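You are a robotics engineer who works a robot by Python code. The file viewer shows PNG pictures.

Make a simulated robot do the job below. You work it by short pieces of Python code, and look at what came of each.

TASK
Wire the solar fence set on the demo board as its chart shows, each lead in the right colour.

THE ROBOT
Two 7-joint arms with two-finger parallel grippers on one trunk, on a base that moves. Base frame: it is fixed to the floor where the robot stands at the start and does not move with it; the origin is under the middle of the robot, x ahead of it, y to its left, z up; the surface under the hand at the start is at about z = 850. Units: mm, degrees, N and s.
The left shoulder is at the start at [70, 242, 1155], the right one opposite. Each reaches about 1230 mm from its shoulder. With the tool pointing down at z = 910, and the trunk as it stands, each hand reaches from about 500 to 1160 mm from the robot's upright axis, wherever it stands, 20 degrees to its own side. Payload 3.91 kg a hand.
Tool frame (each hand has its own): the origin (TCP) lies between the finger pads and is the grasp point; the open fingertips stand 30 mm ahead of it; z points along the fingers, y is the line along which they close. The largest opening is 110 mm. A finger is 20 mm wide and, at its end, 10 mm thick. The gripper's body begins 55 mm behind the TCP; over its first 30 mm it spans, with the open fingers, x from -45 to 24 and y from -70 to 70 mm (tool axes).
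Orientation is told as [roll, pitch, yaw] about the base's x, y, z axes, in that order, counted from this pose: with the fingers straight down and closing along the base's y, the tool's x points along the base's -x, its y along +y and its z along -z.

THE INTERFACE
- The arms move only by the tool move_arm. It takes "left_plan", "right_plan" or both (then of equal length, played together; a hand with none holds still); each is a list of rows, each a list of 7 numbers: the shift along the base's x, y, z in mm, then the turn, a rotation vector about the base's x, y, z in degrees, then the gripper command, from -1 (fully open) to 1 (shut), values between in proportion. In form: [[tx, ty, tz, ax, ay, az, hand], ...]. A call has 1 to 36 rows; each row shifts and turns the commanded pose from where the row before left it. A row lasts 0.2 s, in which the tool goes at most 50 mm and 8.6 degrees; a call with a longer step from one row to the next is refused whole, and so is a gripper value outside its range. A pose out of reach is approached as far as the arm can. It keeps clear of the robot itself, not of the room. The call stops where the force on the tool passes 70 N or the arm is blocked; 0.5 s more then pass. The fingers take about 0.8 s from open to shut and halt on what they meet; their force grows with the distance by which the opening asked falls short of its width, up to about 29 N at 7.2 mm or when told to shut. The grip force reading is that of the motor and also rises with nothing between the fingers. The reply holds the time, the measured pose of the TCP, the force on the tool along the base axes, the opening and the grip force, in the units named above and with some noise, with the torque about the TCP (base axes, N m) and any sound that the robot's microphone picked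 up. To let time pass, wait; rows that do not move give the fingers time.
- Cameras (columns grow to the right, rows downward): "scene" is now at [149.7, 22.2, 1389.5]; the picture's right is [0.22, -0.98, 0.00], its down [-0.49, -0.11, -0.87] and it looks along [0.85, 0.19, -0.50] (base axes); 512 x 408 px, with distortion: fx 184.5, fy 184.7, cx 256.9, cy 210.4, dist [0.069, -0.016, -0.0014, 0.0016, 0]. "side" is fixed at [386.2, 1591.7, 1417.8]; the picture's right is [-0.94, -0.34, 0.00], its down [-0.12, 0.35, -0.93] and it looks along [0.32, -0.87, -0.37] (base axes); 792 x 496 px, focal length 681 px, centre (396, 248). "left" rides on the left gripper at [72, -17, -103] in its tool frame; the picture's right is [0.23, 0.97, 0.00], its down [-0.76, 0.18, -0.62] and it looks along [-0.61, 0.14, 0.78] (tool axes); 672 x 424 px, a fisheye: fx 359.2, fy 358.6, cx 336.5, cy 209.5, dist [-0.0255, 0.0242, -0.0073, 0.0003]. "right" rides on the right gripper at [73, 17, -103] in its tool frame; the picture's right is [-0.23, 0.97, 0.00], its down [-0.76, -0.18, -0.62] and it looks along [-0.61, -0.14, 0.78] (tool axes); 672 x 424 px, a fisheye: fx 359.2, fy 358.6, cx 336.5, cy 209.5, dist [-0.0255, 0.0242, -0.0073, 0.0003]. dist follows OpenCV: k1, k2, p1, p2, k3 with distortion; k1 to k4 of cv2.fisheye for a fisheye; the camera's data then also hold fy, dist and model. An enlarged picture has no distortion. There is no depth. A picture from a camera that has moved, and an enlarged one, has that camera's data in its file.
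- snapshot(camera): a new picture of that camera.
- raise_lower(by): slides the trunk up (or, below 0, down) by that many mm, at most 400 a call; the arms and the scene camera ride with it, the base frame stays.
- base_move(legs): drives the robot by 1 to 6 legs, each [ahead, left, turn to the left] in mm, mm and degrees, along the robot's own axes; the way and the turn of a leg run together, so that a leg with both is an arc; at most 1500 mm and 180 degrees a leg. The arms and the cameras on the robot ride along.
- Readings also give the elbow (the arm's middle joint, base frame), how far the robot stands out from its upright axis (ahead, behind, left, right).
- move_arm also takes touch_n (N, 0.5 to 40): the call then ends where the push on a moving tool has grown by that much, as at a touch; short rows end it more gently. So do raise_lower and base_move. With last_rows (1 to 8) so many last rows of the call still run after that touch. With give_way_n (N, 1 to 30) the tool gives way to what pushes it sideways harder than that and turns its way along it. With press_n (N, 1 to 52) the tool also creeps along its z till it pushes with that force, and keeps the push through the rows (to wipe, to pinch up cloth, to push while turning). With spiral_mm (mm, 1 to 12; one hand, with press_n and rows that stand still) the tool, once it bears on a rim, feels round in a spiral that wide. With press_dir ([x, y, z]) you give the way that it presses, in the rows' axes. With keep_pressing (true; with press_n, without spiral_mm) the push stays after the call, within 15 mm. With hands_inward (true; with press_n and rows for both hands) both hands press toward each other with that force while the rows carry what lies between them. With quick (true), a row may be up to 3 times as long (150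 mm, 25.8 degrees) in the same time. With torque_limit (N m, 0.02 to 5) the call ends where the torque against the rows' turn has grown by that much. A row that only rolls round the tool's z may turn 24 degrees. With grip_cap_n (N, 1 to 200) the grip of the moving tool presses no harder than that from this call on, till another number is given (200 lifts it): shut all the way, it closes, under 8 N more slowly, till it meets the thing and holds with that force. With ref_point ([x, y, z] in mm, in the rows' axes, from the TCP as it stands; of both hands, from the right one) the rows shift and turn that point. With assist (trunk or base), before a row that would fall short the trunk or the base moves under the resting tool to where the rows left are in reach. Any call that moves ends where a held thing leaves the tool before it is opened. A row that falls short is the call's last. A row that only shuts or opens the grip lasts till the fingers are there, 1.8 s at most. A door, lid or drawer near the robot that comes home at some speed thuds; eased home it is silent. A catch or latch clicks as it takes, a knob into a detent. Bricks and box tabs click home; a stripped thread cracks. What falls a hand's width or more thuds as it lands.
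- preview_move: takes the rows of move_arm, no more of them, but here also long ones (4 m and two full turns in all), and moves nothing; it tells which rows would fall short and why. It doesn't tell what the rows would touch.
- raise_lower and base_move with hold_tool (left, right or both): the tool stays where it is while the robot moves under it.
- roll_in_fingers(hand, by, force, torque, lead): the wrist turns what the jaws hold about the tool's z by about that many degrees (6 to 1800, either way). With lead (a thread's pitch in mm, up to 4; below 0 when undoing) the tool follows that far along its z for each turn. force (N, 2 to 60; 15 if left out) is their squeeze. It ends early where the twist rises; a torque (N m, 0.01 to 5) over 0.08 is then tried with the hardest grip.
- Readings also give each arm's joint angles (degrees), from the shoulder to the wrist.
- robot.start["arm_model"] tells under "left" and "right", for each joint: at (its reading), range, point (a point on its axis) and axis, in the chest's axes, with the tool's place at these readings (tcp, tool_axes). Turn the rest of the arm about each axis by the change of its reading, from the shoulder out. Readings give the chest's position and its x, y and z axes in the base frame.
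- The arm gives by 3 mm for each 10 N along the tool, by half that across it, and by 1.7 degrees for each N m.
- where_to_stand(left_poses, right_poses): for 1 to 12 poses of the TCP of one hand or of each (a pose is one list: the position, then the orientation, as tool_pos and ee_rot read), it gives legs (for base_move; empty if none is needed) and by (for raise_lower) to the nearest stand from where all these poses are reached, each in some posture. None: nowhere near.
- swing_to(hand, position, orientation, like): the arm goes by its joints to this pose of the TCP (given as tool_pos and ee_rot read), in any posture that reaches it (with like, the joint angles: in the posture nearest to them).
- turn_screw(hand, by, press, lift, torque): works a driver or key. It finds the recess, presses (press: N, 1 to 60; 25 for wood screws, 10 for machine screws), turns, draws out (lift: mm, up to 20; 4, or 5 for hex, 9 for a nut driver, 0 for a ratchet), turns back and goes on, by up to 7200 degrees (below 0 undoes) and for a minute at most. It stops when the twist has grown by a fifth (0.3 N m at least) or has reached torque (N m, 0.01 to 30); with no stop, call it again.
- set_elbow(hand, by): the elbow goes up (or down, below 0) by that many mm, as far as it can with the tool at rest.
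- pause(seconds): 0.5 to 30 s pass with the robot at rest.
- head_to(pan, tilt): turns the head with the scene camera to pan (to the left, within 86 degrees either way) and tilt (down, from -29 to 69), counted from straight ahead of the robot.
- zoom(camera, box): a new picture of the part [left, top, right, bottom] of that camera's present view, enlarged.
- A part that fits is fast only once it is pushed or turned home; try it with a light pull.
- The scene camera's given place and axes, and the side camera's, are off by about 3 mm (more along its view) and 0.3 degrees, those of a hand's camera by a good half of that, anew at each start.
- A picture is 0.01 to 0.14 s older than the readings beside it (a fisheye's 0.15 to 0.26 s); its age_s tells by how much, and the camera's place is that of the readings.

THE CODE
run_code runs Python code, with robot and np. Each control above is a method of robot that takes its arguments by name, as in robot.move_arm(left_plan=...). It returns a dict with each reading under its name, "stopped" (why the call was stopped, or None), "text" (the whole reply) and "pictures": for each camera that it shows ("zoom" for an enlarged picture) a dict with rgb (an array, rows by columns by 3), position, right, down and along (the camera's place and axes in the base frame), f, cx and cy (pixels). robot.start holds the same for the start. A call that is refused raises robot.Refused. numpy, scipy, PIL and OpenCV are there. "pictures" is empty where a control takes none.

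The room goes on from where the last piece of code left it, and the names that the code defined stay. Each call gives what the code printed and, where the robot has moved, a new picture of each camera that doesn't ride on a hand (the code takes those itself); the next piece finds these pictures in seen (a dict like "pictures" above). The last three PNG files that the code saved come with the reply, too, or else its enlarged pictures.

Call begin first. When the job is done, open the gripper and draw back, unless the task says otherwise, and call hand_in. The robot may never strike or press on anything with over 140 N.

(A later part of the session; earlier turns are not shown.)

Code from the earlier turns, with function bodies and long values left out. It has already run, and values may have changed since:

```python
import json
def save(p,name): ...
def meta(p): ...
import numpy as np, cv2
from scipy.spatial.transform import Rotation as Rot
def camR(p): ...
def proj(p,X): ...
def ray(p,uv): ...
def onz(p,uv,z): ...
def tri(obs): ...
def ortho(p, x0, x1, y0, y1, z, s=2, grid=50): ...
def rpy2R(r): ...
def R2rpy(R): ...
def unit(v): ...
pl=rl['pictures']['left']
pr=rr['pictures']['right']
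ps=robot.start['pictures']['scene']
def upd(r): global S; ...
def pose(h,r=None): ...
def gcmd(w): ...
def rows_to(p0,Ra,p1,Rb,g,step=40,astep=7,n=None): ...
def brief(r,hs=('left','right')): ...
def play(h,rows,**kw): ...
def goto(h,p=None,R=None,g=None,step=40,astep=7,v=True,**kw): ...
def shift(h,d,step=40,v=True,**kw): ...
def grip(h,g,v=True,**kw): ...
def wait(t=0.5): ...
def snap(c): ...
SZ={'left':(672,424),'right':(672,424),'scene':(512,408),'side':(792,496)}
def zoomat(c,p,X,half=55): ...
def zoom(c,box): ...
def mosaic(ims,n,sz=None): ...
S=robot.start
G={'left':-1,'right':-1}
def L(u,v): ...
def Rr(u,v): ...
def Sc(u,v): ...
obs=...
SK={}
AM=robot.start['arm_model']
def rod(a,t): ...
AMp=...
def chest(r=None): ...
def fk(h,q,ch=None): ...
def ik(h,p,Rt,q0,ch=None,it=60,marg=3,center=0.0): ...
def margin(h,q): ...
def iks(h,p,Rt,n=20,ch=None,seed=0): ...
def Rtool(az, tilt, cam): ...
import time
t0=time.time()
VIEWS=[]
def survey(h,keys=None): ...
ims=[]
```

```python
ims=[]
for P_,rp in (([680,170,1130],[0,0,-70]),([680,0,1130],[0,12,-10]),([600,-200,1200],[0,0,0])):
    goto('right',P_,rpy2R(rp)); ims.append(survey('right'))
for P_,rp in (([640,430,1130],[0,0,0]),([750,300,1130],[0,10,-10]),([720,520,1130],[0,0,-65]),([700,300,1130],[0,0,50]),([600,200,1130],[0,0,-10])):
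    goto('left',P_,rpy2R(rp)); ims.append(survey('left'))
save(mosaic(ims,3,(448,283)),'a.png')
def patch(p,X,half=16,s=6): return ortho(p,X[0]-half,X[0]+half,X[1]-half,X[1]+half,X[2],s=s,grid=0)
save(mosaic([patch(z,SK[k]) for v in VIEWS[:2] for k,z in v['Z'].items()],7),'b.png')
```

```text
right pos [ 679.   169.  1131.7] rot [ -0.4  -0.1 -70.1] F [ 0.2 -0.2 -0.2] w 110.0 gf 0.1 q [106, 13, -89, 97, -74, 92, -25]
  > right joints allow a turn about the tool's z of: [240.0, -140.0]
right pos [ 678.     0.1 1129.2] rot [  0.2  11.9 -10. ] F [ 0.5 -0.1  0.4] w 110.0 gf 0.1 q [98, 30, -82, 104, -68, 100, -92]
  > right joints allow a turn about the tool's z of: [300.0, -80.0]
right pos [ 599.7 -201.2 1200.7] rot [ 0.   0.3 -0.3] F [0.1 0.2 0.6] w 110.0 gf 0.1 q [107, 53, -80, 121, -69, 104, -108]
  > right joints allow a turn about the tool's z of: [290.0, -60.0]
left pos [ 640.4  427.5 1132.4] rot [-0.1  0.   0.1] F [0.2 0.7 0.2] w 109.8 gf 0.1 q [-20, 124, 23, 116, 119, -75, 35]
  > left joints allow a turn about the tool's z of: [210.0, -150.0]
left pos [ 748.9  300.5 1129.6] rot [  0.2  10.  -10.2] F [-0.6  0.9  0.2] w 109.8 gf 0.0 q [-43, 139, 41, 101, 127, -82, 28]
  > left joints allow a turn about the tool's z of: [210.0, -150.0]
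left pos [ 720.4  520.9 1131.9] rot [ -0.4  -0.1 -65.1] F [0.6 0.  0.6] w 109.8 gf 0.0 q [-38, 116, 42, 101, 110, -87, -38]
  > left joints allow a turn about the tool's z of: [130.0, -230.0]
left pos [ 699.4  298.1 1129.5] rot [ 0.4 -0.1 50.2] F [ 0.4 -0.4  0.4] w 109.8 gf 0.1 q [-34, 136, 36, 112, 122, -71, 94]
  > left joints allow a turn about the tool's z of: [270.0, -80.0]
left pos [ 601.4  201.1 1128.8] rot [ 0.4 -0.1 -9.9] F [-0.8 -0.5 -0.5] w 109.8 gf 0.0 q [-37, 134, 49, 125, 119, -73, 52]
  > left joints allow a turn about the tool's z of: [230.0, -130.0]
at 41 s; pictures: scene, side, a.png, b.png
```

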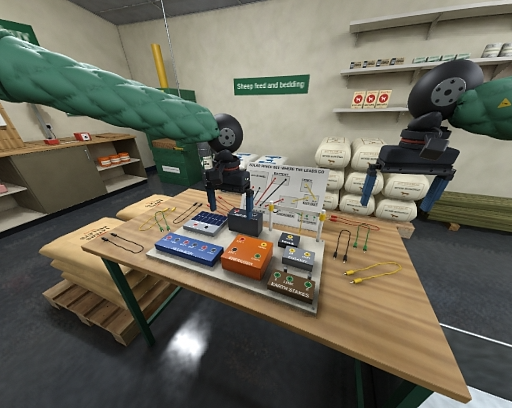

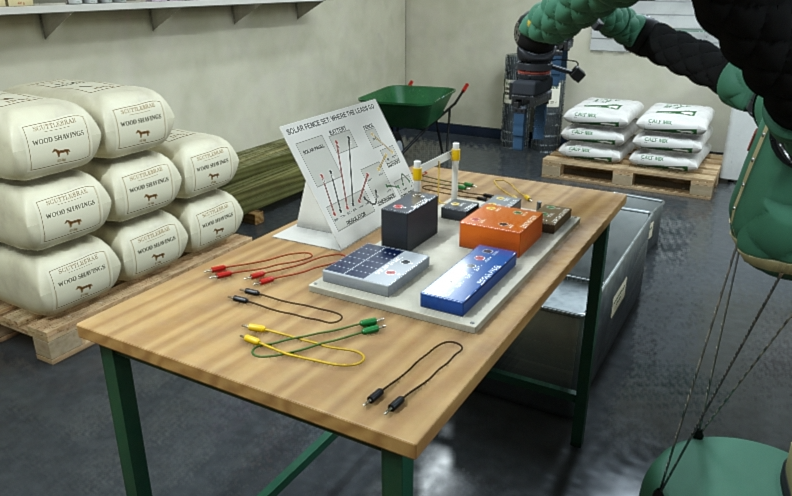

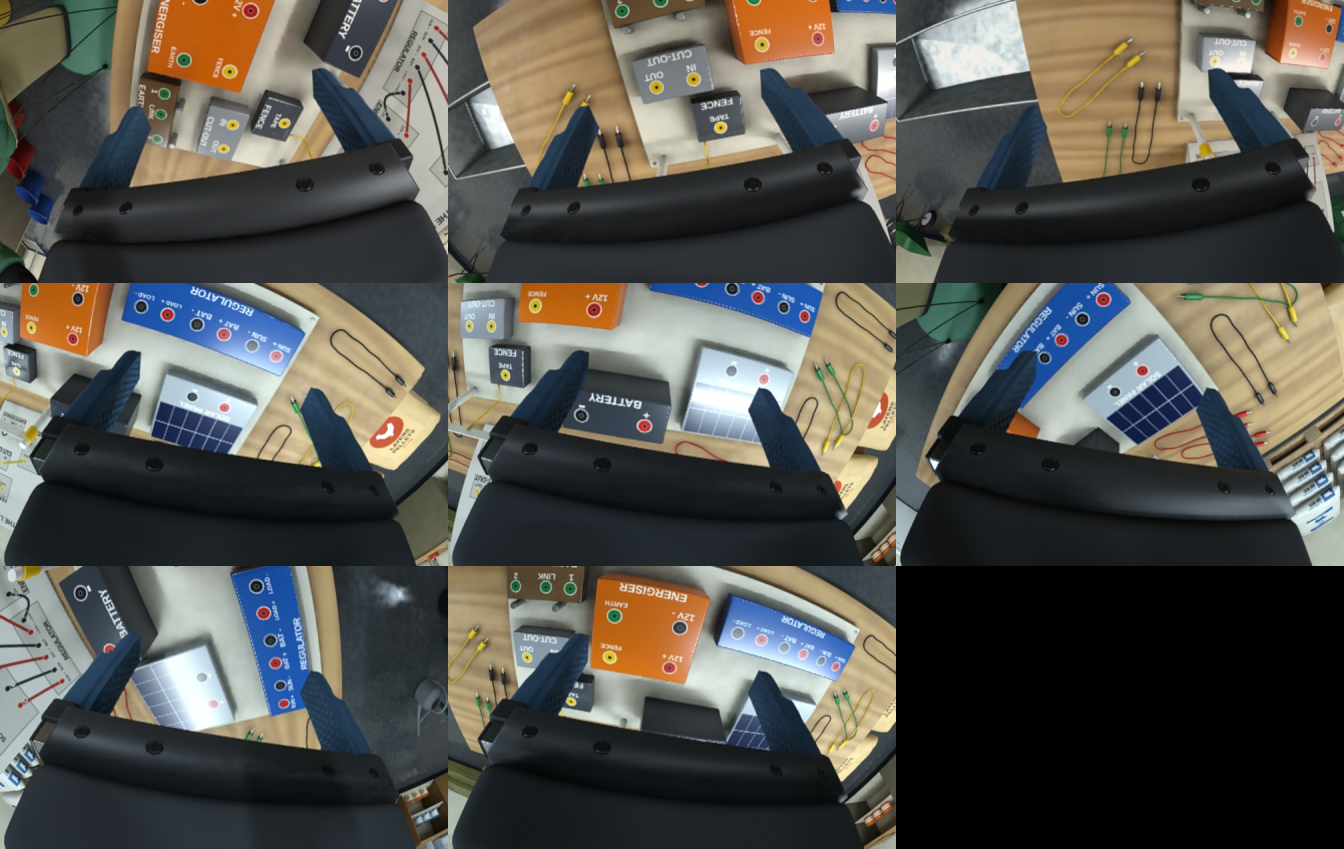

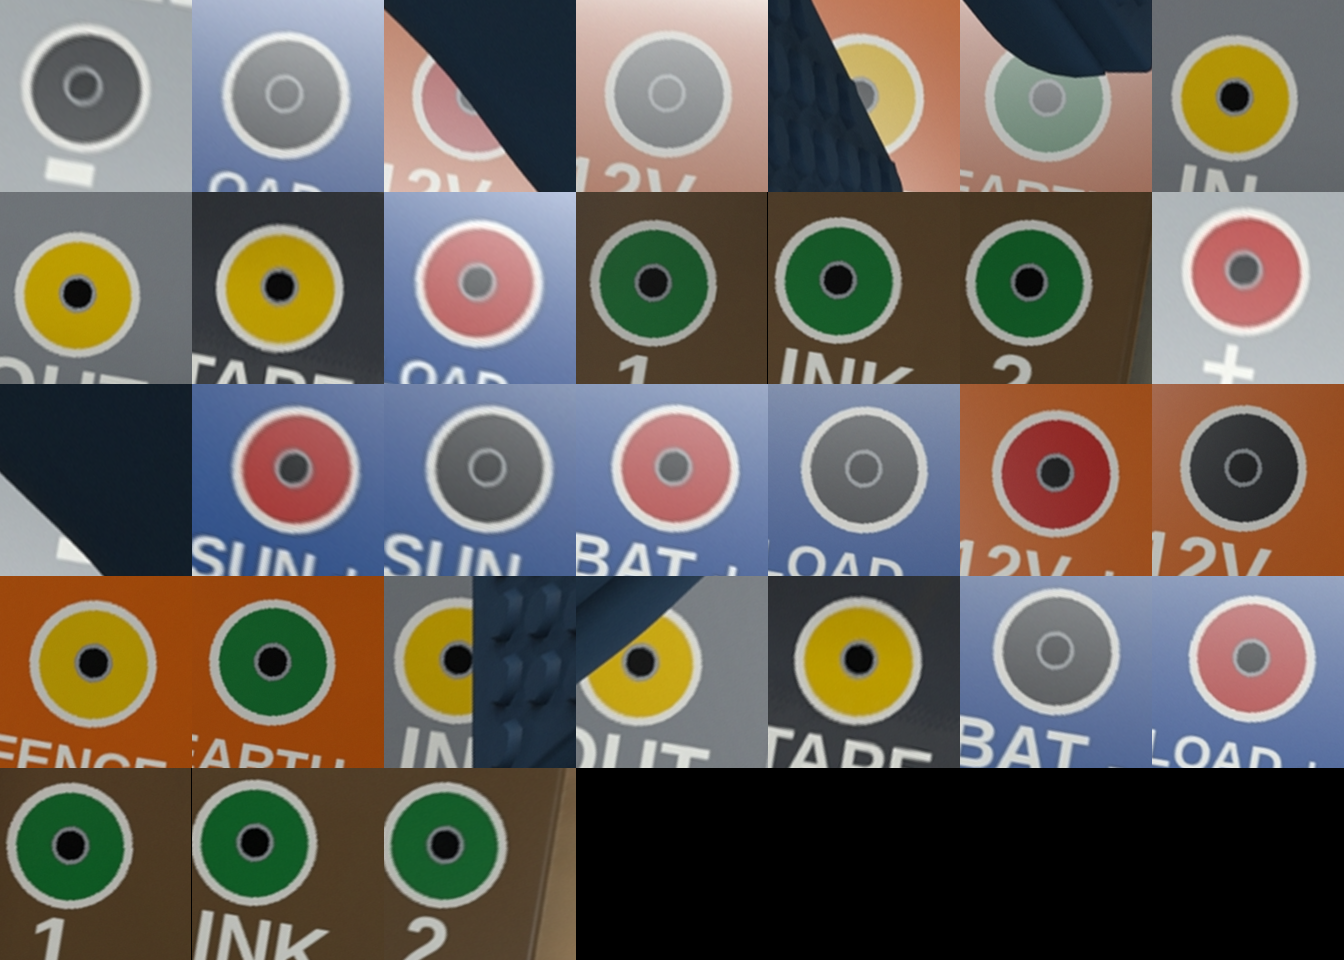

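```python
from scipy.optimize import least_squares
def ring(p,X,half=20,s=6):
    im=patch(p,X,half,s).astype(np.float32); g=im.min(2)
    n=int(12.5*s); U,V=np.meshgrid(np.arange(-n,n+1),np.arange(-n,n+1)); r=np.hypot(U,V)/s
    T=np.exp(-((r-9.8)/0.6)**2)-0.5*np.exp(-((r-8.4)/0.6)**2)-0.5*np.exp(-((r-11.2)/0.6)**2); T=T.astype(np.float32)
    M=cv2.filter2D(g,-1,T); M[:n]=0;M[-n:]=0;M[:,:n]=0;M[:,-n:]=0
    v,u=np.unravel_index(M.argmax(),M.shape)
    a=np.linspace(0,2*np.pi,72,endpoint=False); rr=np.arange(7.5,12.1,0.05)
    pr_=cv2.remap(cv2.GaussianBlur(g,(0,0),2),(u+np.outer(np.cos(a),rr)*s).astype(np.float32),(v+np.outer(np.sin(a),rr)*s).astype(np.float32),cv2.INTER_LINEAR)
    ri=pr_.argmax(1); con=pr_.max(1)-np.maximum(pr_[:,0],pr_[:,-1]); ok=(con>12)&(np.abs(rr[ri]-9.8)<1)
    if ok.sum()<60: return None
    A=np.c_[np.cos(a),np.sin(a),np.ones(72)][ok]; c=np.linalg.lstsq(A,rr[ri][ok],rcond=None)[0]
    if np.std(A@c-rr[ri][ok])>0.25: return None
    u=u+c[0]*s; v=v+c[1]*s
    return np.array([X[0]+half-v/s,X[1]+half-u/s,X[2]]),c[2]
OBS=[]
for i,v in enumerate(VIEWS):
    for k,z in v['Z'].items():
        o=ring(z,SK[k])
        if o: OBS.append((i,k,z,proj(z,o[0]),o[1]))
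print(len(OBS),{k:sum(o[1]==k for o in OBS) for k in SK})
keys=list(SK)
def corr(p,c):
    R=camR(p); q=dict(p); q['position']=np.array(p['position'])+R.T@c[:3]
    R2=Rot.from_rotvec(c[3:6],degrees=True).as_matrix()@R
    q['right'],q['down'],q['along']=R2; return q
nv=len(VIEWS)
def res(x,full=True):
    X=x[:60].reshape(20,3); C={'left':x[60:66],'right':x[66:72]}; Vw=x[72:].reshape(nv,6); out=[]
    for i,k,z,uv,_ in OBS:
        q=corr(z,C[VIEWS[i]['h']]+Vw[i]); Xk=X[keys.index(k)]
        out.append((proj(q,Xk)-uv)/z['f']*np.linalg.norm(Xk-z['position'])/0.1)
    out=np.concatenate(out)
    if not full: return out*0.1
    return np.r_[out,x[60:72]/np.tile([2,2,2,.2,.2,.2],2),(Vw/np.array([.2,.2,.2,.05,.05,.05])).ravel()]
x0=np.r_[np.array([SK[k] for k in keys]).ravel(),np.zeros(12+6*nv)]
sol=least_squares(res,x0,loss='soft_l1',max_nfev=15); x=sol.x
print('rms',res(x0,False).std(),res(x,False).std())
CAL={'left':x[60:66],'right':x[66:72]}; print(CAL); print(x[72:].reshape(nv,6))
for k,X in zip(keys,x[:60].reshape(20,3)): print(k,X)
```

```text
105 {'SOL+': 5, 'SOL-': 5, 'B+': 2, 'B-': 4, 'SUN+': 6, 'SUN-': 6, 'BAT+': 6, 'LOAD-': 5, '12V+': 6, '12V-': 5, 'FENCE': 8, 'EARTH': 4, 'IN': 5, 'OUT': 7, 'TAPE': 7, 'BAT-': 5, 'LOAD+': 5, 'E1': 5, 'LINK': 5, 'E2': 4}
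rms 3.185704101183591 2.03991462218842
{'left': array([ 0.  ,  0.18, -0.45,  0.1 ,  0.18,  0.01]), 'right': array([-0.19,  0.09, -0.39, -0.08,  0.06,  0.09])}
[[-0.05  0.05 -0.06  0.1   0.03  0.05]
 [-0.05  0.02 -0.16 -0.2  -0.06 -0.04]
 [ 0.05  0.02 -0.02  0.05 -0.34 -0.06]
 [-0.1   0.03 -0.04  0.23  0.7   0.25]
 [-0.03 -0.03 -0.06 -0.2  -0.03 -0.04]
 [-0.   -0.   -0.04 -0.06 -0.19 -0.04]
 [ 0.01  0.02 -0.05 -0.01 -0.14 -0.04]
 [ 0.09  0.05 -0.15 -0.11 -0.13 -0.09]
 [-0.12  0.02 -0.02  0.04  0.76  0.23]
 [ 0.04  0.07 -0.01  0.37 -0.28  0.02]
 [-0.01  0.03 -0.2  -0.16  0.01 -0.06]]
SOL+ [802.81 465.71 892.83]
SOL- [793.74 407.13 892.61]
B+ [857.21 275.3  962.52]
B- [842.75 186.34 961.76]
SUN+ [685.76 520.87 898.91]
SUN- [678.81 479.76 899.01]
BAT+ [671.51 434.35 898.01]
LOAD- [649.95 305.67 899.11]
12V+ [702.76 204.36 927.55]
12V- [637.71 214.19 928.84]
FENCE [687.82 115.58 927.36]
EARTH [623.01 124.59 930.01]
IN [705.51   7.63 905.32]
OUT [696.12 -47.55 906.54]
TAPE [797.64  20.73 896.72]
BAT- [662.85 392.03 899.  ]
LOAD+ [656.5  347.41 898.98]
E1 [586.38  48.69 894.98]
LINK [579.09   6.52 894.98]
E2 [569.84 -50.3  894.94]
at 41 s; pictures: none, as the robot has not moved
```

```python
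sol=least_squares(res,x0,method='lm'); x=sol.x
print('rms',res(x0,False).std(),res(x,False).std(),np.abs(res(x,False)).max())
CAL={'left':x[60:66],'right':x[66:72]}; print(CAL); print(x[72:].reshape(nv,6))
for k,X in zip(keys,x[:60].reshape(20,3)): print(k,X)
```

```text
rms 3.185704101183591 0.04481907268745368 0.15866397860662915
{'left': array([-2.38,  1.43, -0.48,  0.27, -0.1 , -0.24]), 'right': array([-0.59,  0.18,  0.57,  0.01,  0.15, -0.04])}
[[ 0.19  0.29  0.43  0.13  0.08  0.01]
 [-0.04  0.24 -0.4  -0.03 -0.01 -0.06]
 [-0.06  0.    0.03  0.01  0.02  0.02]
 [ 0.03 -0.55  0.37 -0.1   0.04  0.05]
 [-0.05  0.03 -0.15  0.01 -0.03 -0.04]
 [-0.09 -0.02 -0.27 -0.01 -0.08  0.02]
 [ 0.05  0.02  0.27  0.03 -0.02 -0.03]
 [ 0.3   0.35 -0.24  0.06 -0.04 -0.02]
 [-0.15  0.01  0.27  0.    0.07  0.  ]
 [ 0.15  0.11 -0.1   0.04 -0.01  0.01]
 [-0.36 -0.47 -0.21 -0.12 -0.01  0.03]]
SOL+ [807.34 465.23 891.48]
SOL- [797.37 405.96 891.51]
B+ [860.19 273.32 960.11]
B- [845.21 184.41 960.07]
SUN+ [689.75 520.7  896.34]
SUN- [682.76 479.28 896.28]
BAT+ [675.06 433.8  896.22]
LOAD- [653.34 305.44 896.08]
12V+ [705.03 203.1  926.07]
12V- [640.92 213.96 926.11]
FENCE [690.03 114.3  925.9 ]
EARTH [625.88 125.12 925.95]
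IN [709.47   7.4  900.66]
OUT [700.11 -47.86 900.56]
TAPE [799.97  19.5  895.68]
BAT- [668.06 392.3  896.18]
LOAD+ [660.35 346.97 896.19]
E1 [589.74  50.11 890.79]
LINK [582.72   8.65 890.65]
E2 [572.97 -48.68 890.5 ]
at 41 s; pictures: none, as the robot has not moved
```

```python
SK={k:X.copy() for k,X in zip(keys,x[:60].reshape(20,3))}
json.dump({'SK':{k:v.tolist() for k,v in SK.items()},'CAL':{k:v.tolist() for k,v in CAL.items()}},open('/workdir/cal.json','w'))
def csnap(c): return corr(snap(c),CAL[c]) if c in CAL else snap(c)
def czoom(c,X,half=56,p=None):
    p=p or snap(c); z=zoomat(c,p,X,half)
    return corr(z,CAL[c]) if (z is not None and c in CAL) else z
def omap(p,X,half=50,s=6,grid=10):
    x,y=np.round(X[0],-1),np.round(X[1],-1)
    return ortho(p,x-half,x+half,y-half,y+half,X[2],s=s,grid=grid)
goto('left',[620,480,1200],rpy2R([0,0,0]),v=False)
goto('right',[660,-200,1030],rpy2R([0,0,0])); wait()
Y0=np.array([675,-205,856.])
z1=czoom('right',Y0,90)
goto('right',[700,-280,1030],rpy2R([0,0,-40]));
goto('right',[640,-330,1030],rpy2R([0,0,30])); wait()
z2=czoom('right',Y0,90)
save(mosaic([omap(z1,Y0),omap(z2,Y0)],2),'a.png'); print(z1['position'],z2['position'])
```

```text
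right pos [ 661.1 -201.2 1029.2] rot [ 0.  -0.1  0.3] F [ 0.8  0.4 -0.3] w 110.0 gf 0.0 q [94, 52, -87, 120, -85, 94, -113]
  > right joints allow a turn about the tool's z of: [280.0, -50.0]
right pos [ 700.  -279.4 1030.8] rot [ -0.1   0.1 -40. ] F [0.4 0.1 0.3] w 110.0 gf 0.2 q [94, 58, -88, 115, -86, 94, -82]
  > right joints allow a turn about the tool's z of: [250.0, -80.0]
right pos [ 638.5 -328.8 1029.7] rot [ 0.3  0.1 29.9] F [ 0.2 -0.5 -0.2] w 110.0 gf 0.1 q [94, 66, -86, 122, -85, 95, -154]
  > right joints allow a turn about the tool's z of: [320.0, -10.0]
[ 589.35 -186.78 1131.67] [ 568.94 -351.62 1132.36]
at 52 s; pictures: scene, side, a.png
```

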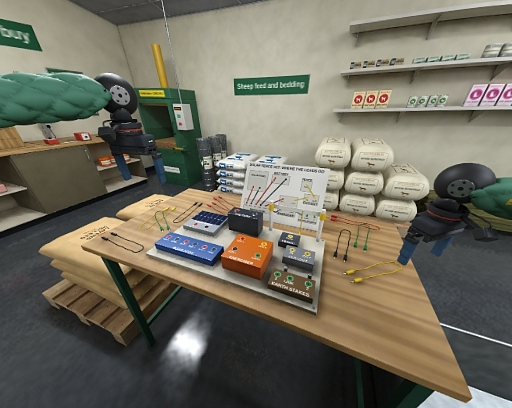

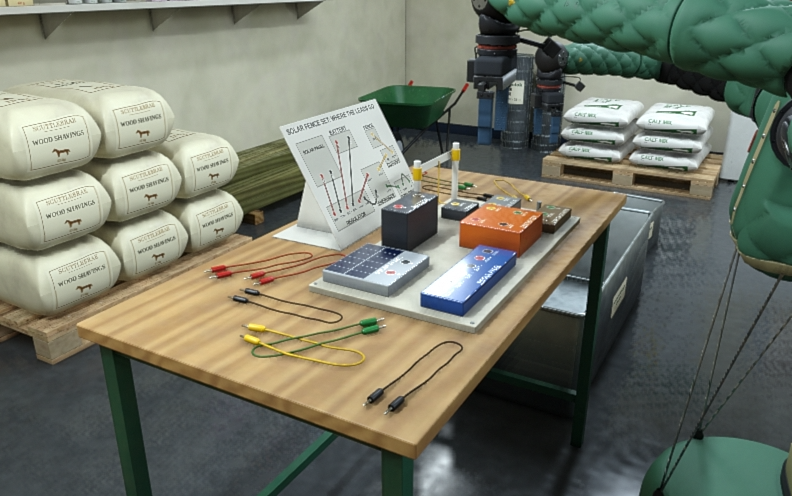

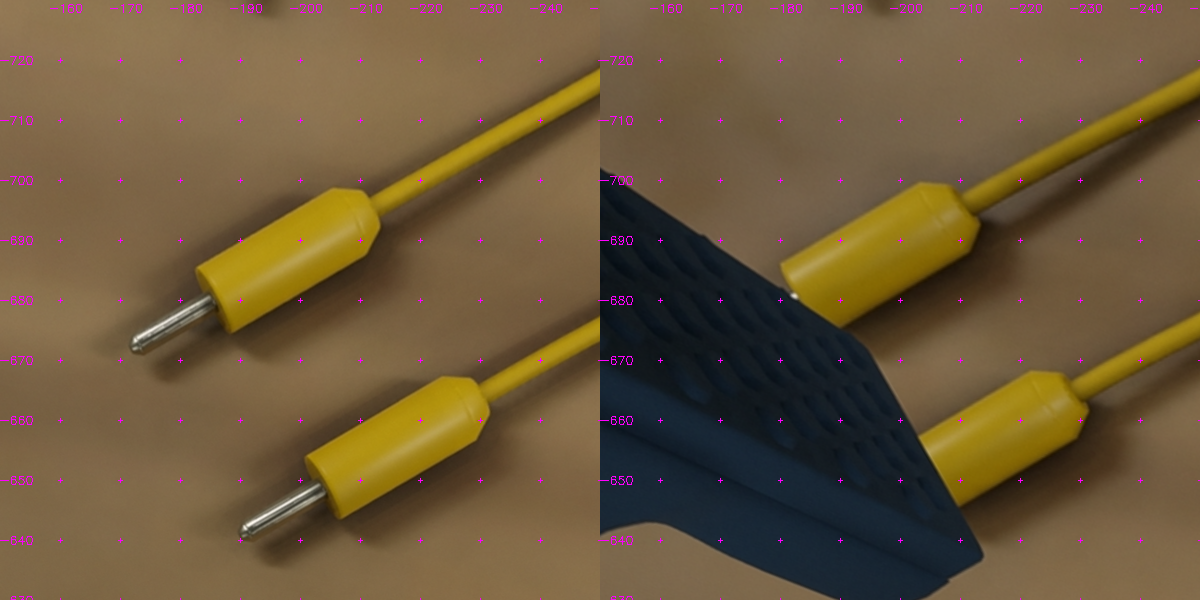

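```python
open('/workdir/p.py','w').write('''
def mpose(h,n=2):
    P=[];Q=[]
    for i in range(n):
        r=wait(0.5); p,R=pose(h); P.append(p); Q.append(R)
    return np.mean(P,0),Rot.from_matrix(np.array(Q)).mean().as_matrix()
def fine(h,p,R,tol=0.35,it=4,v=True):
    for i in range(it):
        p0,Ra=mpose(h); e=np.asarray(p)-p0; a=np.degrees(Rot.from_matrix(R@Ra.T).magnitude())
        if np.linalg.norm(e)<tol and a<0.3: break
        if i<it-1: play(h,rows_to(p0,Ra,p,R,G[h],20,4))
    if v: print('fine',h,'err',e,round(a,2),'its',i)
    return p0,Ra
def prev(h,p,R):
    p0,Ra=pose(h); r=robot.preview_move(**{h+'_plan':rows_to(p0,Ra,p,R,G[h])[:36]}); print(r['text']); return r
def pickpose(tip,phi,th=35,back=33,zt=850.,clear=0.8):
    R=Rtool(phi,90-th,'up'); a=np.array([np.cos(np.radians(phi)),np.sin(np.radians(phi)),0])
    c=np.array([tip[0],tip[1],zt+clear])-a*back
    return c-R@np.array([-10,0,30.]),R
''')
exec(open('/workdir/p.py').read())
for i in range(5): r=wait(); print(r['right_tool_pos'],r['right_ee_rot'],r['right_wrist_force'])
tipA=np.array([640.8,-190.3,856]); phiA=120.1
Pp,Rp=pickpose(tipA,phiA); print(Pp,R2rpy(Rp))
prev('right',Pp+[0,0,50],Rp);
```

```text
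[638.8, -328.7, 1029.6] [0.2, 0.2, 29.8] [0.4, -0.7, -0.8]
[638.8, -328.7, 1029.6] [0.2, 0.2, 29.8] [0.4, -0.6, 0.4]
[638.8, -328.7, 1029.6] [0.2, 0.2, 29.8] [-0.2, -0.1, -0.1]
[638.8, -328.7, 1029.6] [0.2, 0.2, 29.8] [0.3, -1.0, 0.1]
[638.8, -328.7, 1029.6] [0.2, 0.2, 29.8] [0.7, -1.0, -0.8]
[ 666.8  -235.15  876.2 ] [  0.   55.  -59.9]
every row is in reach
at 54 s; pictures: scene, side
```

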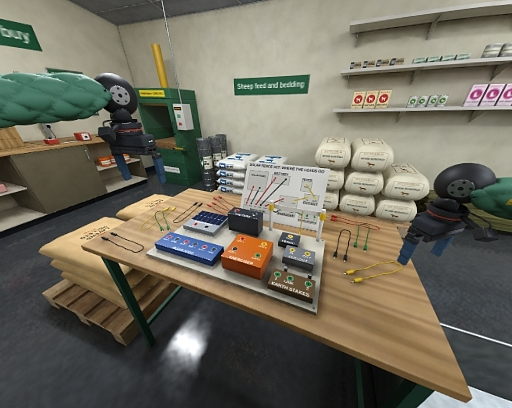

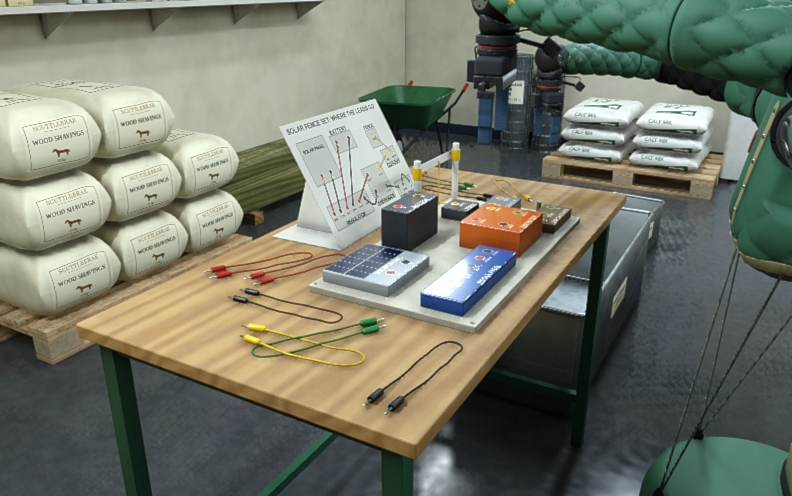

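```python
def mpose(h,n=1):
    wait(0.5); return pose(h)
goto('right',Pp+[0,0,100],Rp,g=gcmd(28))
goto('right',Pp+[0,0,30],Rp,v=False)
fine('right',Pp+[0,0,30],Rp); brief(S,['right'])
p=snap('right'); save(p,'a.png')
z=czoom('right',tipA,110); save(omap(z,tipA+[15,-20,0]),'b.png')
```

```text
right pos [ 667.3 -237.4  974.2] rot [  0.3  54.8 -59.9] F [-0.3 -0.3  0.1] w 28.4 gf 0.0 q [84, 61, -89, 107, -40, 75, -84]
  > right joints allow a turn about the tool's z of: [280.0, -90.0]
fine right err [ 0.2   1.45 -1.6 ] 0.58 its 3
right pos [ 666.6 -236.6  907.8] rot [  1.   55.1 -59.1] F [0.6 0.  0.5] w 28.4 gf 0.0 q [79, 61, -90, 105, -42, 72, -89]
at 62 s; pictures: scene, side, a.png, b.png
```

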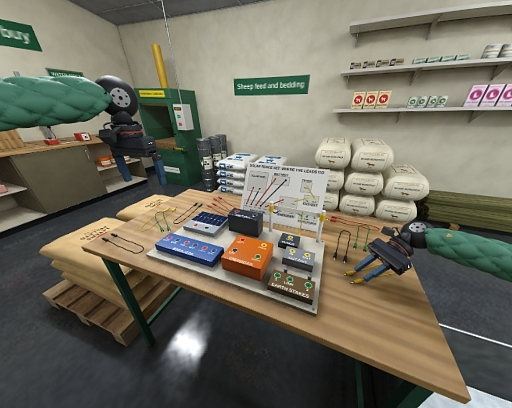

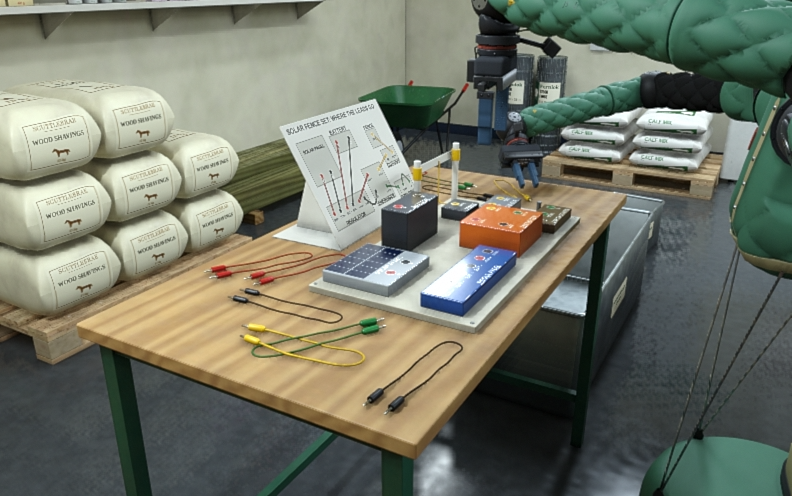

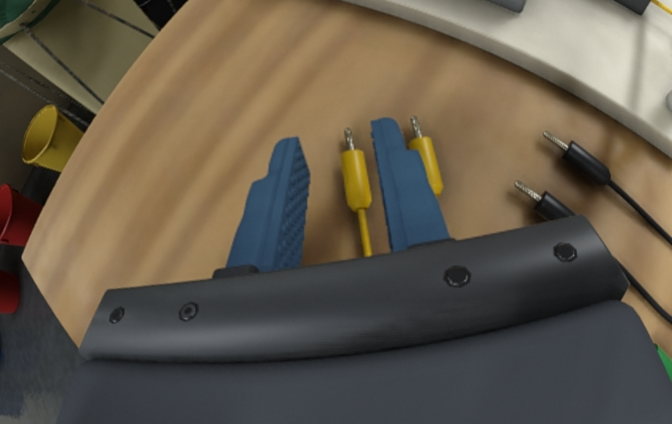

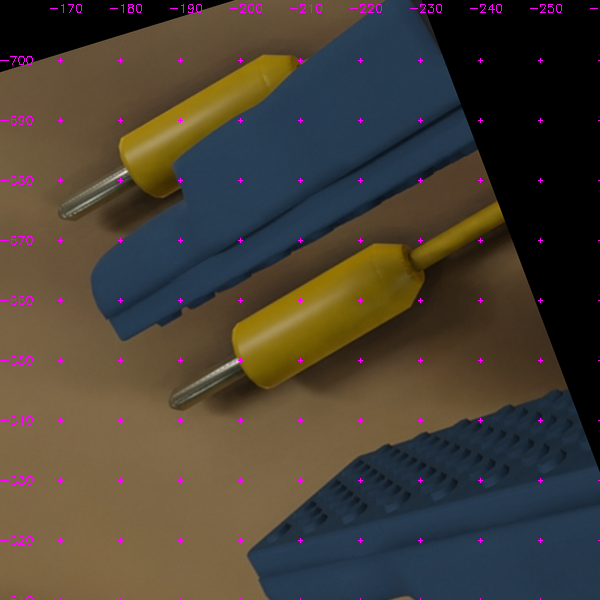

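```python
def wood(p): 
    return cv2.cvtColor(ortho(p,560,640,-220,-120,850,s=4,grid=0),cv2.COLOR_RGB2GRAY).astype(np.float32)
def ycent(p):
    im=ortho(p,630,680,-245,-180,856,s=6,grid=0).astype(float); m=(im[...,0]-im[...,2]>70)&(im[...,2]<45)
    m=cv2.morphologyEx(m.astype(np.uint8),cv2.MORPH_OPEN,np.ones((35,35),np.uint8))
    n,lab,st,ce=cv2.connectedComponentsWithStats(m); i=1+st[1:,4].argmax()
    return np.array([680-ce[i][1]/6,-180-ce[i][0]/6]),st[i,4]
print('ref',ycent(z1),ycent(z))
for d in ([0,0,0],[0,0,0],[0,1,0],[0,1,0],[0,1,0],[0,-1,0],[0,-1,0],[0,0,5],[0,0,-5],[2,0,0],[-2,0,0]):
    r=shift('right',d,v=False); a=np.array(r['right_tool_pos']); r=wait()
    zz=czoom('right',tipA+[12,-20,0],80)
    print(d,a,r['right_tool_pos'],r['right_ee_rot'],ycent(zz),r['right_joint angles'],r['chest position'])
```

```text
ref (array([ 652.19, -207.27]), np.int32(1922)) (array([ 662.5 , -222.25]), np.int32(3847))
[0, 0, 0] [ 666.6 -236.6  907.8] [666.6, -236.6, 907.9] [1.0, 55.1, -59.1] (array([ 662.41, -222.17]), np.int32(3948)) [78.7, 60.6, -90.3, 105.1, -42.3, 72.5, -89.0] [10.0, 0.7, 1156.8]
[0, 0, 0] [ 666.6 -236.6  907.9] [666.6, -236.6, 907.9] [1.0, 55.1, -59.1] (array([ 662.48, -222.45]), np.int32(4019)) [78.7, 60.6, -90.3, 105.1, -42.3, 72.5, -89.0] [10.0, 0.7, 1156.8]
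[0, 1, 0] [ 666.5 -235.2  907.2] [666.4, -235.2, 907.2] [1.0, 55.1, -59.1] (array([ 661.49, -222.17]), np.int32(3985)) [78.7, 60.5, -90.3, 105.1, -42.3, 72.5, -89.0] [10.0, 0.7, 1156.8]
[0, 1, 0] [ 666.6 -233.4  906.6] [666.6, -233.5, 906.6] [0.9, 55.1, -58.9] (array([ 662.15, -223.01]), np.int32(4841)) [78.6, 60.4, -90.2, 105.2, -42.4, 72.3, -88.9] [10.0, 0.7, 1156.8]
[0, 1, 0] [ 666.6 -233.   907.1] [666.7, -232.6, 906.9] [0.8, 55.1, -59.0] (array([ 660.83, -220.08]), np.int32(4569)) [78.6, 60.4, -90.2, 105.2, -42.4, 72.3, -88.8] [10.0, 0.7, 1156.8]
[0, -1, 0] [ 666.9 -233.3  906.6] [666.9, -233.2, 906.6] [0.9, 55.1, -59.1] (array([ 661.07, -221.76]), np.int32(4407)) [78.6, 60.4, -90.2, 105.2, -42.4, 72.4, -88.9] [10.0, 0.7, 1156.8]
[0, -1, 0] [ 667.2 -234.4  906.8] [667.0, -234.2, 906.9] [0.9, 55.1, -59.1] (array([ 661.66, -221.5 ]), np.int32(3982)) [79.7, 60.4, -91.6, 105.1, -41.8, 72.1, -89.3] [8.4, 1.5, 1155.9]
[0, 0, 5] [ 666.2 -234.5  911.9] [666.5, -234.4, 911.8] [0.9, 55.2, -59.1] (array([ 662.42, -223.25]), np.int32(3026)) [79.9, 60.6, -91.3, 105.3, -41.7, 72.3, -89.0] [8.4, 1.5, 1155.9]
[0, 0, -5] [ 665.4 -234.7  906.4] [665.2, -234.7, 906.5] [0.9, 55.2, -59.1] (array([ 660.83, -222.44]), np.int32(3808)) [79.6, 60.5, -91.4, 105.2, -41.9, 72.1, -89.3] [8.3, 1.5, 1155.9]
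[2, 0, 0] [ 667.9 -234.3  906.8] [667.7, -234.3, 906.8] [0.9, 55.2, -59.1] (array([ 661.56, -222.18]), np.int32(3825)) [79.6, 60.4, -91.3, 104.9, -41.8, 72.3, -89.3] [8.3, 1.5, 1155.9]
[-2, 0, 0] [ 666.5 -234.5  907.6] [666.6, -234.6, 907.5] [0.9, 55.2, -59.1] (array([ 662.17, -222.11]), np.int32(4222)) [79.5, 60.5, -91.3, 105.1, -41.9, 72.2, -89.3] [8.4, 1.5, 1155.9]
at 73 s; pictures: scene, side, 251_zoom.png, 255_zoom.png, 259_zoom.png
```

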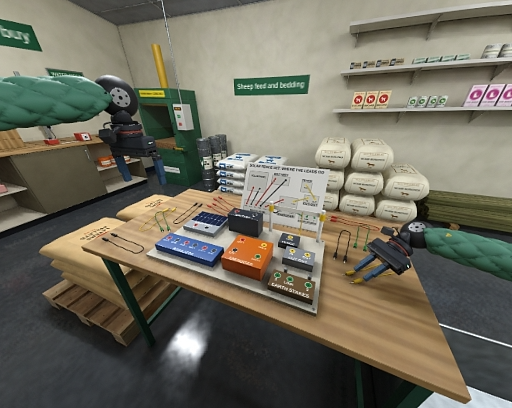

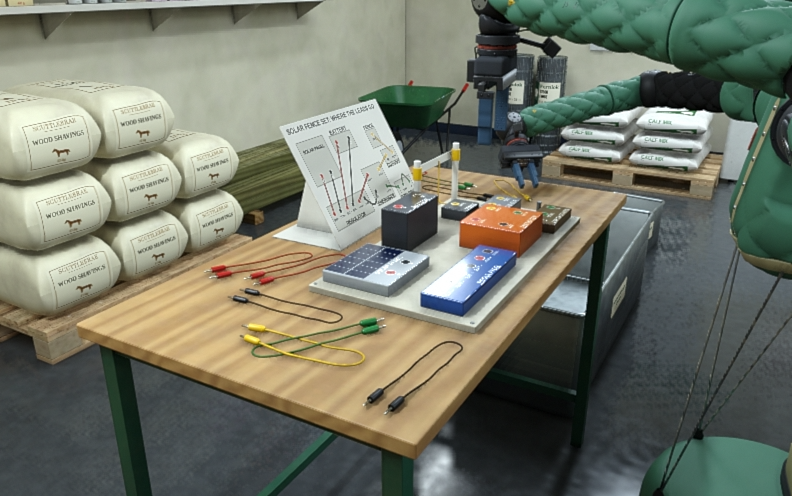

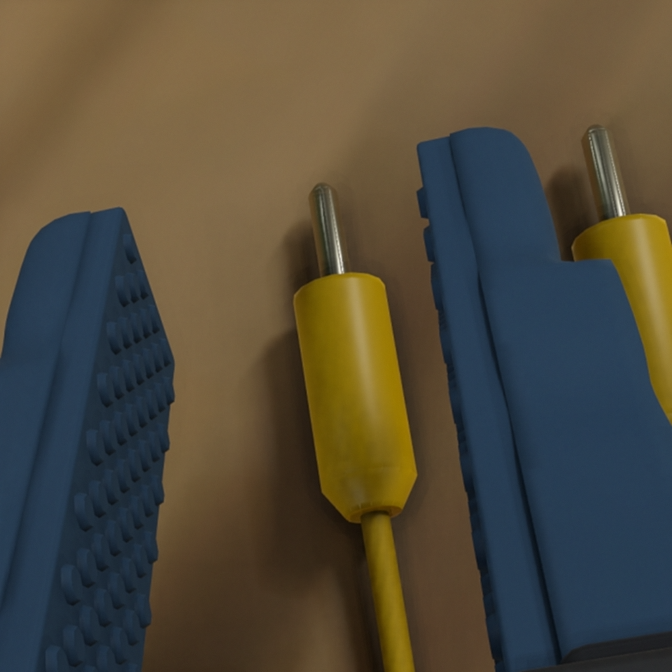

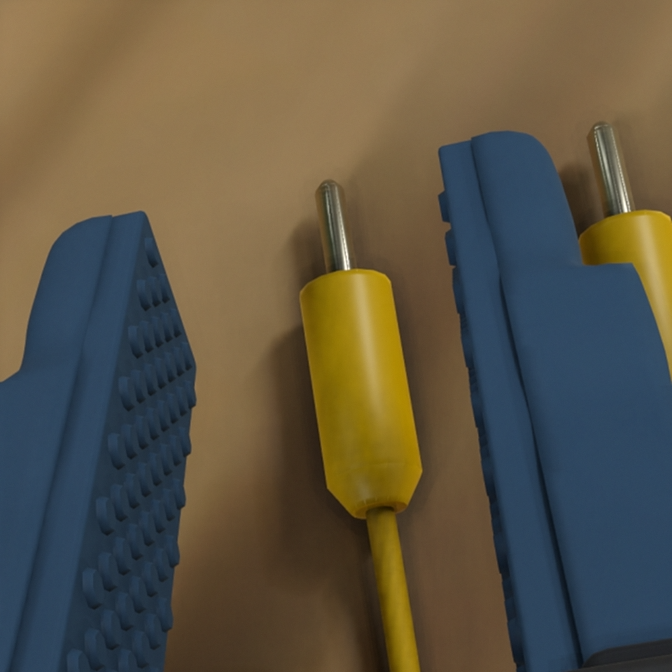

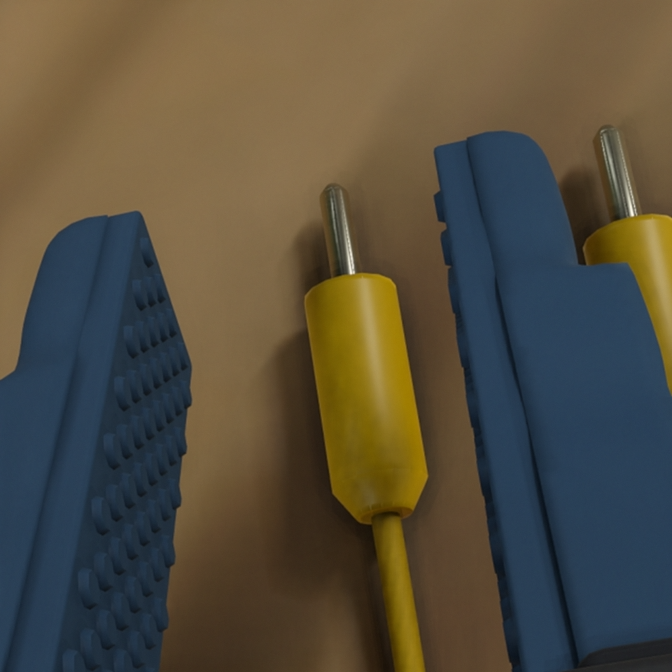

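```python
open('/workdir/f.py','w').write('''
PL=dict(rp=1.95,rb=6.0,s1=16.,s2=42.,s3=46.,rc=3.5)
def contour(C,T,a,D=None):
    D=D or PL; P=[];N=[];K=[]
    v=unit(T-a*25-C); n=unit(np.cross(a,v)); m=np.cross(n,a)  # m: away from camera, normal to axis
    if m@v<0: m=-m
    for sg in (1,-1):
        for s in np.linspace(3.5,12,8): P.append(T-a*s+sg*n*D['rp']); N.append(sg*n); K.append(0)
        for s in np.linspace(D['s1']+1.5,D['s2']-1.5,16): P.append(T-a*s+sg*n*D['rb']); N.append(sg*n); K.append(1)
        for t in (.3,.7):
            P.append(T-a*(D['s2']+t*(D['s3']-D['s2']))+sg*n*(D['rb']+t*(D['rc']-D['rb']))); N.append(unit(sg*n*4-a*2.5)); K.append(4)
    vv=unit(T-a*16-C); side=1 if a@vv>0 else -1
    for t in np.radians([-65,-55,-45,-35,-27,27,35,45,55,65]):
        # outer half of the shoulder ring
        d=-side*m*np.cos(t)+n*np.sin(t)
        P.append(T-a*D['s1']+d*D['rb']); tg=np.cross(a,d); nn=unit(np.cross(tg,vv)); N.append(nn if nn@a>0 else -nn); K.append(2)
    vt=unit(T-C); ap=unit(a-(a@vt)*vt)
    for t in np.radians([-30,-10,10,30]):
        d=ap*np.cos(t)+n*np.sin(t); P.append(T-a*D['rp']+d*D['rp']); N.append(d); K.append(3)
    return np.array(P),np.array(N),np.array(K)
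def isblue(c): return (c[...,2]-c[...,0]>14)&(c[...,2]>1.45*c[...,0])&(c[...,2]>c[...,1])
def edges(p,T,a,w):
    P,N,K=contour(p['position'],T,a)
    uv=proj(p,P); dn=proj(p,P+N)-uv; sc=np.linalg.norm(dn,axis=1); dn/=sc[:,None]
    if '_f' not in p: p['_f']=cv2.GaussianBlur(p['rgb'].astype(np.float32),(0,0),1.0)
    t=np.linspace(-w-1,w+1,int((2*w+2)/0.05)+1); tg=np.c_[-dn[:,1],dn[:,0]]
    pr=0
    for o in (-.3,0,.3):
        xy=(uv+tg*o*sc[:,None])[:,None]+dn[:,None]*(t[None,:,None]*sc[:,None,None])
        pr=pr+cv2.remap(p['_f'],xy[...,0].astype(np.float32),xy[...,1].astype(np.float32),cv2.INTER_LINEAR,borderMode=cv2.BORDER_REPLICATE)/3
    lg=np.log(pr+12); g=np.zeros(pr.shape[:2]); d=lg[:,6:]-lg[:,:-6]
    g[:,3:-3]=np.linalg.norm(d,axis=2)+1.5*np.linalg.norm(d-d.mean(2,keepdims=True),axis=2)
    g2=g*np.exp(-0.5*(t/w)**2)*(np.abs(t)<=w); j=g2.argmax(1); I=np.arange(len(P))
    H,W=p['rgb'].shape[:2]
    ok=(g[I,j]>0.12)&~isblue(pr[I,np.maximum(j-10,0)])&~isblue(pr[I,len(t)//2-12])&(uv[:,0]>3)&(uv[:,0]<W-3)&(uv[:,1]>3)&(uv[:,1]<H-3)&(np.abs(t[j])<w-0.05)
    return uv+dn*(t[j]*sc)[:,None],dn,sc,ok,K
def fitplug(ps,T,a,prior=None,ws=(2.5,2,1.2,0.8,0.5),sig=(5,20)):
    T0=np.array(T,float); a0=unit(a); e1=unit(np.cross(a0,[0.3,0.5,0.81])); e2=np.cross(a0,e1); x=np.zeros(5)
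    f=lambda x:(T0+x[:3],unit(a0+np.radians(x[3])*e1+np.radians(x[4])*e2))
    for w in ws:
        E=[edges(p,*f(x),w) for p in ps]
        def rs(x):
            T,a=f(x); o=[]
            for p,(q,dn,sc,ok,K) in zip(ps,E):
                uv=proj(p,contour(p['position'],T,a)[0]); o.append((((uv-q)*dn).sum(1)/sc)[ok]/(0.12*w+0.05))
            o.append(x[:3]/sig[0]); o.append(x[3:]/sig[1])
            if prior: o.append(np.tile(prior(T,a),10))
            return np.concatenate(o)
        for k in range(8):
            r=rs(x); J=np.array([(rs(x+1e-3*np.eye(5)[i])-r)/1e-3 for i in range(5)]).T
            W=1/(1+r*r); nd=sum(int(e[3].sum()) for e in E); W[nd:]=1
            x=x-np.linalg.solve(J.T@(J*W[:,None]),J.T@(W*r))
    r=rs(x)[:nd]*(0.12*w+0.05)
    T,a=f(x); return T,a,(int((np.abs(r)<0.2).sum()),nd)
def overlay(p,T,a,sz=330,half=38,extra=()):
    P,N,K=contour(p['position'],T,a); c=proj(p,T-a*20); sc=p['f']/((T-a*20-p['position'])@np.array(p['along'])); k=sz/(2*half*sc)
    M=np.array([[k,0,sz/2-k*c[0]],[0,k,sz/2-k*c[1]]]); im=cv2.warpAffine(np.ascontiguousarray(p['rgb']),M,(sz,sz),flags=cv2.INTER_LINEAR)
    im=(255*(im/255.)**0.7).astype(np.uint8)
    for q in proj(p,P)*k+M[:,2]: cv2.circle(im,(int(round(q[0]*16)),int(round(q[1]*16))),14,(255,0,255),-1,cv2.LINE_AA,4)
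    for X in extra:
        q=proj(p,X)*k+M[:,2]; cv2.circle(im,(int(round(q[0]*16)),int(round(q[1]*16))),18,(0,255,255),-1,cv2.LINE_AA,4)
    return im
def azv(phi): return np.array([np.cos(np.radians(phi)),np.sin(np.radians(phi)),0])
def ontable(z=856.): return lambda T,a: np.array([(T[2]-z)/0.1,a[2]/0.003])
def phi_of(a): return float(np.degrees(np.arctan2(a[1],a[0])))
''')
exec(open('/workdir/f.py').read())
ims=[]
for ps_,T0 in (([z1],tipA),([z],tipA+[1.5,1.5,0]),([zz],tipA+[1.5,1.5,0])):
    T,a,q=fitplug(ps_,T0,azv(120),ontable()); print(T,phi_of(a),q); ims.append(overlay(ps_[0],T,a,440))
    print(fitplug(ps_,T,a,ws=(1,.5)))
save(mosaic(ims,3),'a.png')
```

```text
[ 640.98 -190.    856.  ] 119.68414312085274 (48, 63)
(array([ 640.32, -190.49,  859.94]), array([-0.51,  0.85,  0.1 ]), (52, 60))
[ 643.87 -188.09  856.  ] 118.00082889535874 (51, 56)
(array([ 644.13, -188.36,  857.05]), array([-0.47,  0.88,  0.01]), (52, 56))
[ 642.75 -188.88  856.  ] 120.0755043232707 (52, 58)
(array([ 643.11, -189.24,  857.26]), array([-0.5 ,  0.87,  0.01]), (55, 58))
at 73 s; pictures: a.png
```

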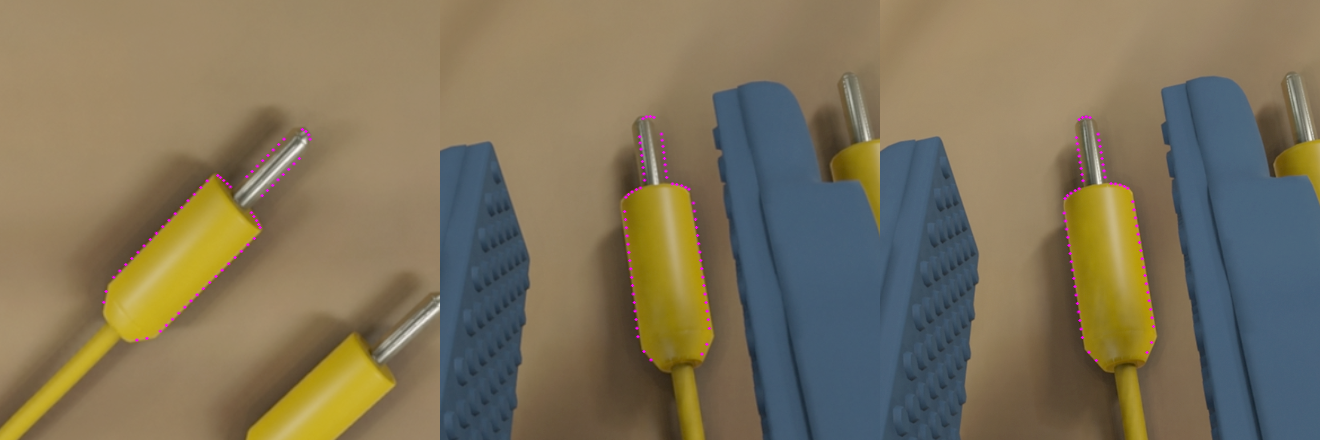

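```python
s=open('/workdir/f.py').read()
s=s.replace("E=[edges(p,*f(x),w) for p in ps]","E=[edges(p,*f(x),w) for p in ps]\n        if w>0.6:\n            for e in E: e[3][e[4]==0]=False")
s=s.replace("ws=(2.5,2,1.2,0.8,0.5)","ws=(2.5,2,1.2,0.8,0.8,0.5,0.4)")
open('/workdir/f.py','w').write(s); exec(s)
print(fitplug([z],tipA+[1.5,1.5,0],azv(120),ontable()))
tipA=np.array([642.8,-188.9,856]); Pp,Rp=pickpose(tipA,120.)
goto('right',Pp+[0,0,8],Rp,step=10)
r=shift('right',[0,0,-12],step=1.5,touch_n=2.5); print(Pp)
r=wait(); brief(r,['right'])
save(zoom('right',[250,70,450,270]),'a.png')
```

```text
(array([ 643.75, -188.12,  856.  ]), array([-0.47,  0.88,  0.  ]), (51, 54))
right pos [ 668.4 -233.9  884.6] rot [ -0.3  54.8 -60.1] F [-0.3 -0.1 -0.4] w 28.4 gf 0.0 q [78, 60, -92, 104, -43, 72, -90]
  > right joints allow a turn about the tool's z of: [290.0, -90.0]
right pos [ 668.  -232.9  876. ] rot [ -0.3  54.7 -60.1] F [ 1.  -1.3  1.3] w 28.9 gf 0.0 q [77, 60, -92, 104, -43, 72, -90]
STOPPED stopped in row 8 (right hand): the force on the tool changed by as much as was asked; the commanded pose now lies on the row's line, as far along as the tool got
  > right joints allow a turn about the tool's z of: [290.0, -90.0]
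  > stopped in row 8 (right hand): the force on the tool changed by as much as was asked; the commanded pose now lies on the row's line, as far along as the tool got
[ 668.72 -233.79  876.2 ]
right pos [ 668.1 -233.1  876. ] rot [ -0.3  54.7 -60.1] F [-1.  -0.3  1.6] w 28.5 gf 0.0 q [77, 60, -92, 104, -43, 72, -90]
at 77 s; pictures: scene, side, a.png
```

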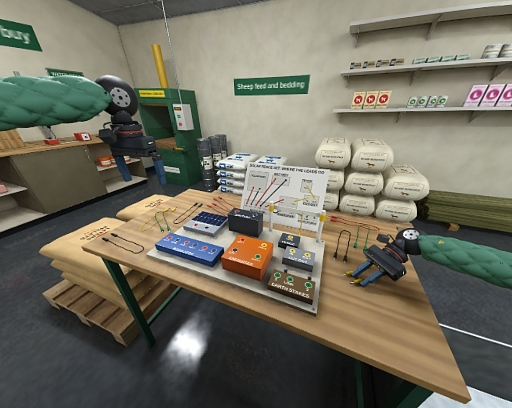

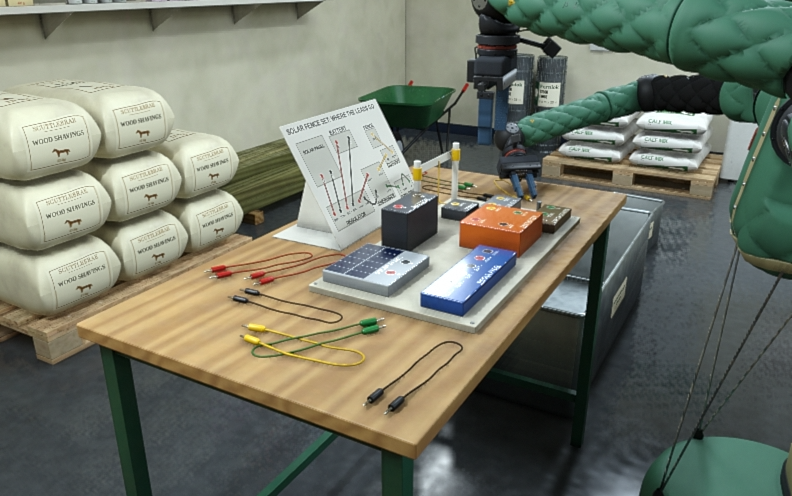

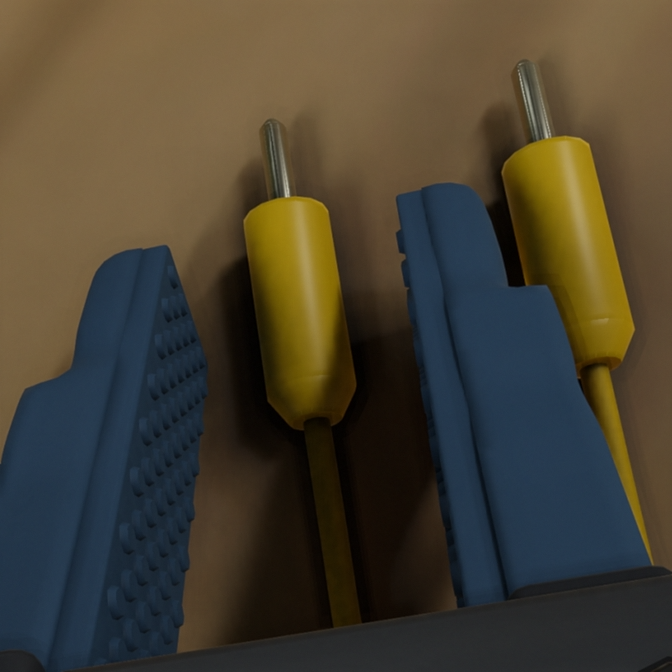

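```python
open('/workdir/g.py','w').write('''
IH={}
def toolprior(h,sy=0.3,sa=0.01):
    p,R=pose(h); return lambda T,a: np.array([(R.T@(T-a*32-p))[1]/sy,(R.T@a)[1]/sa])
def inhand(h,T,a):
    p,R=pose(h); return R.T@(T-p),R.T@a
def world(h):
    p,R=pose(h); return p+R@IH[h][0],R@IH[h][1]
def pih(h): 
    t,a=IH[h]; print(h,'in hand tip',t,'theta',round(np.degrees(np.arctan2(a[0],a[2])),1),'side',round(np.degrees(np.arcsin(a[1])),1))
''')
exec(open('/workdir/g.py').read())
zb=czoom('right',tipA+[10,-17,0],75); T,a,q=fitplug([zb],tipA,azv(120),ontable()); IH['right']=inhand('right',T,a); pih('right'); print(q)
grip('right',gcmd(12),v=False); grip('right',1)
shift('right',[0,0,40],step=10); wait()
T,a=world('right'); zc=czoom('right',T-a*20,75); zd=czoom('scene',T-a*20,40)
T1,a1,q=fitplug([zc],T,a,toolprior('right')); IH['right']=inhand('right',T1,a1); pih('right'); print(q)
save(mosaic([overlay(zc,T1,a1,500),overlay(zd,T1,a1,500)],2),'a.png')
```

```text
right in hand tip [13.59 -0.09 53.79] theta 35.3 side -0.1
(54, 58)
right pos [ 669.1 -233.2  875.3] rot [ -0.7  54.9 -60.4] F [ 0.1 -0.3  1.4] w 10.3 gf 28.1 q [77, 60, -92, 104, -43, 72, -90]
  > right joints allow a turn about the tool's z of: [290.0, -90.0]
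right pos [ 668.8 -231.8  916. ] rot [ -0.7  54.9 -60.4] F [ 0.7  0.5 -0.1] w 10.3 gf 28.2 q [79, 60, -90, 105, -42, 73, -87]
  > right joints allow a turn about the tool's z of: [280.0, -90.0]
right in hand tip [13.22  0.3  54.08] theta 36.4 side 0.4
(45, 48)
at 80 s; pictures: scene, side, a.png
```

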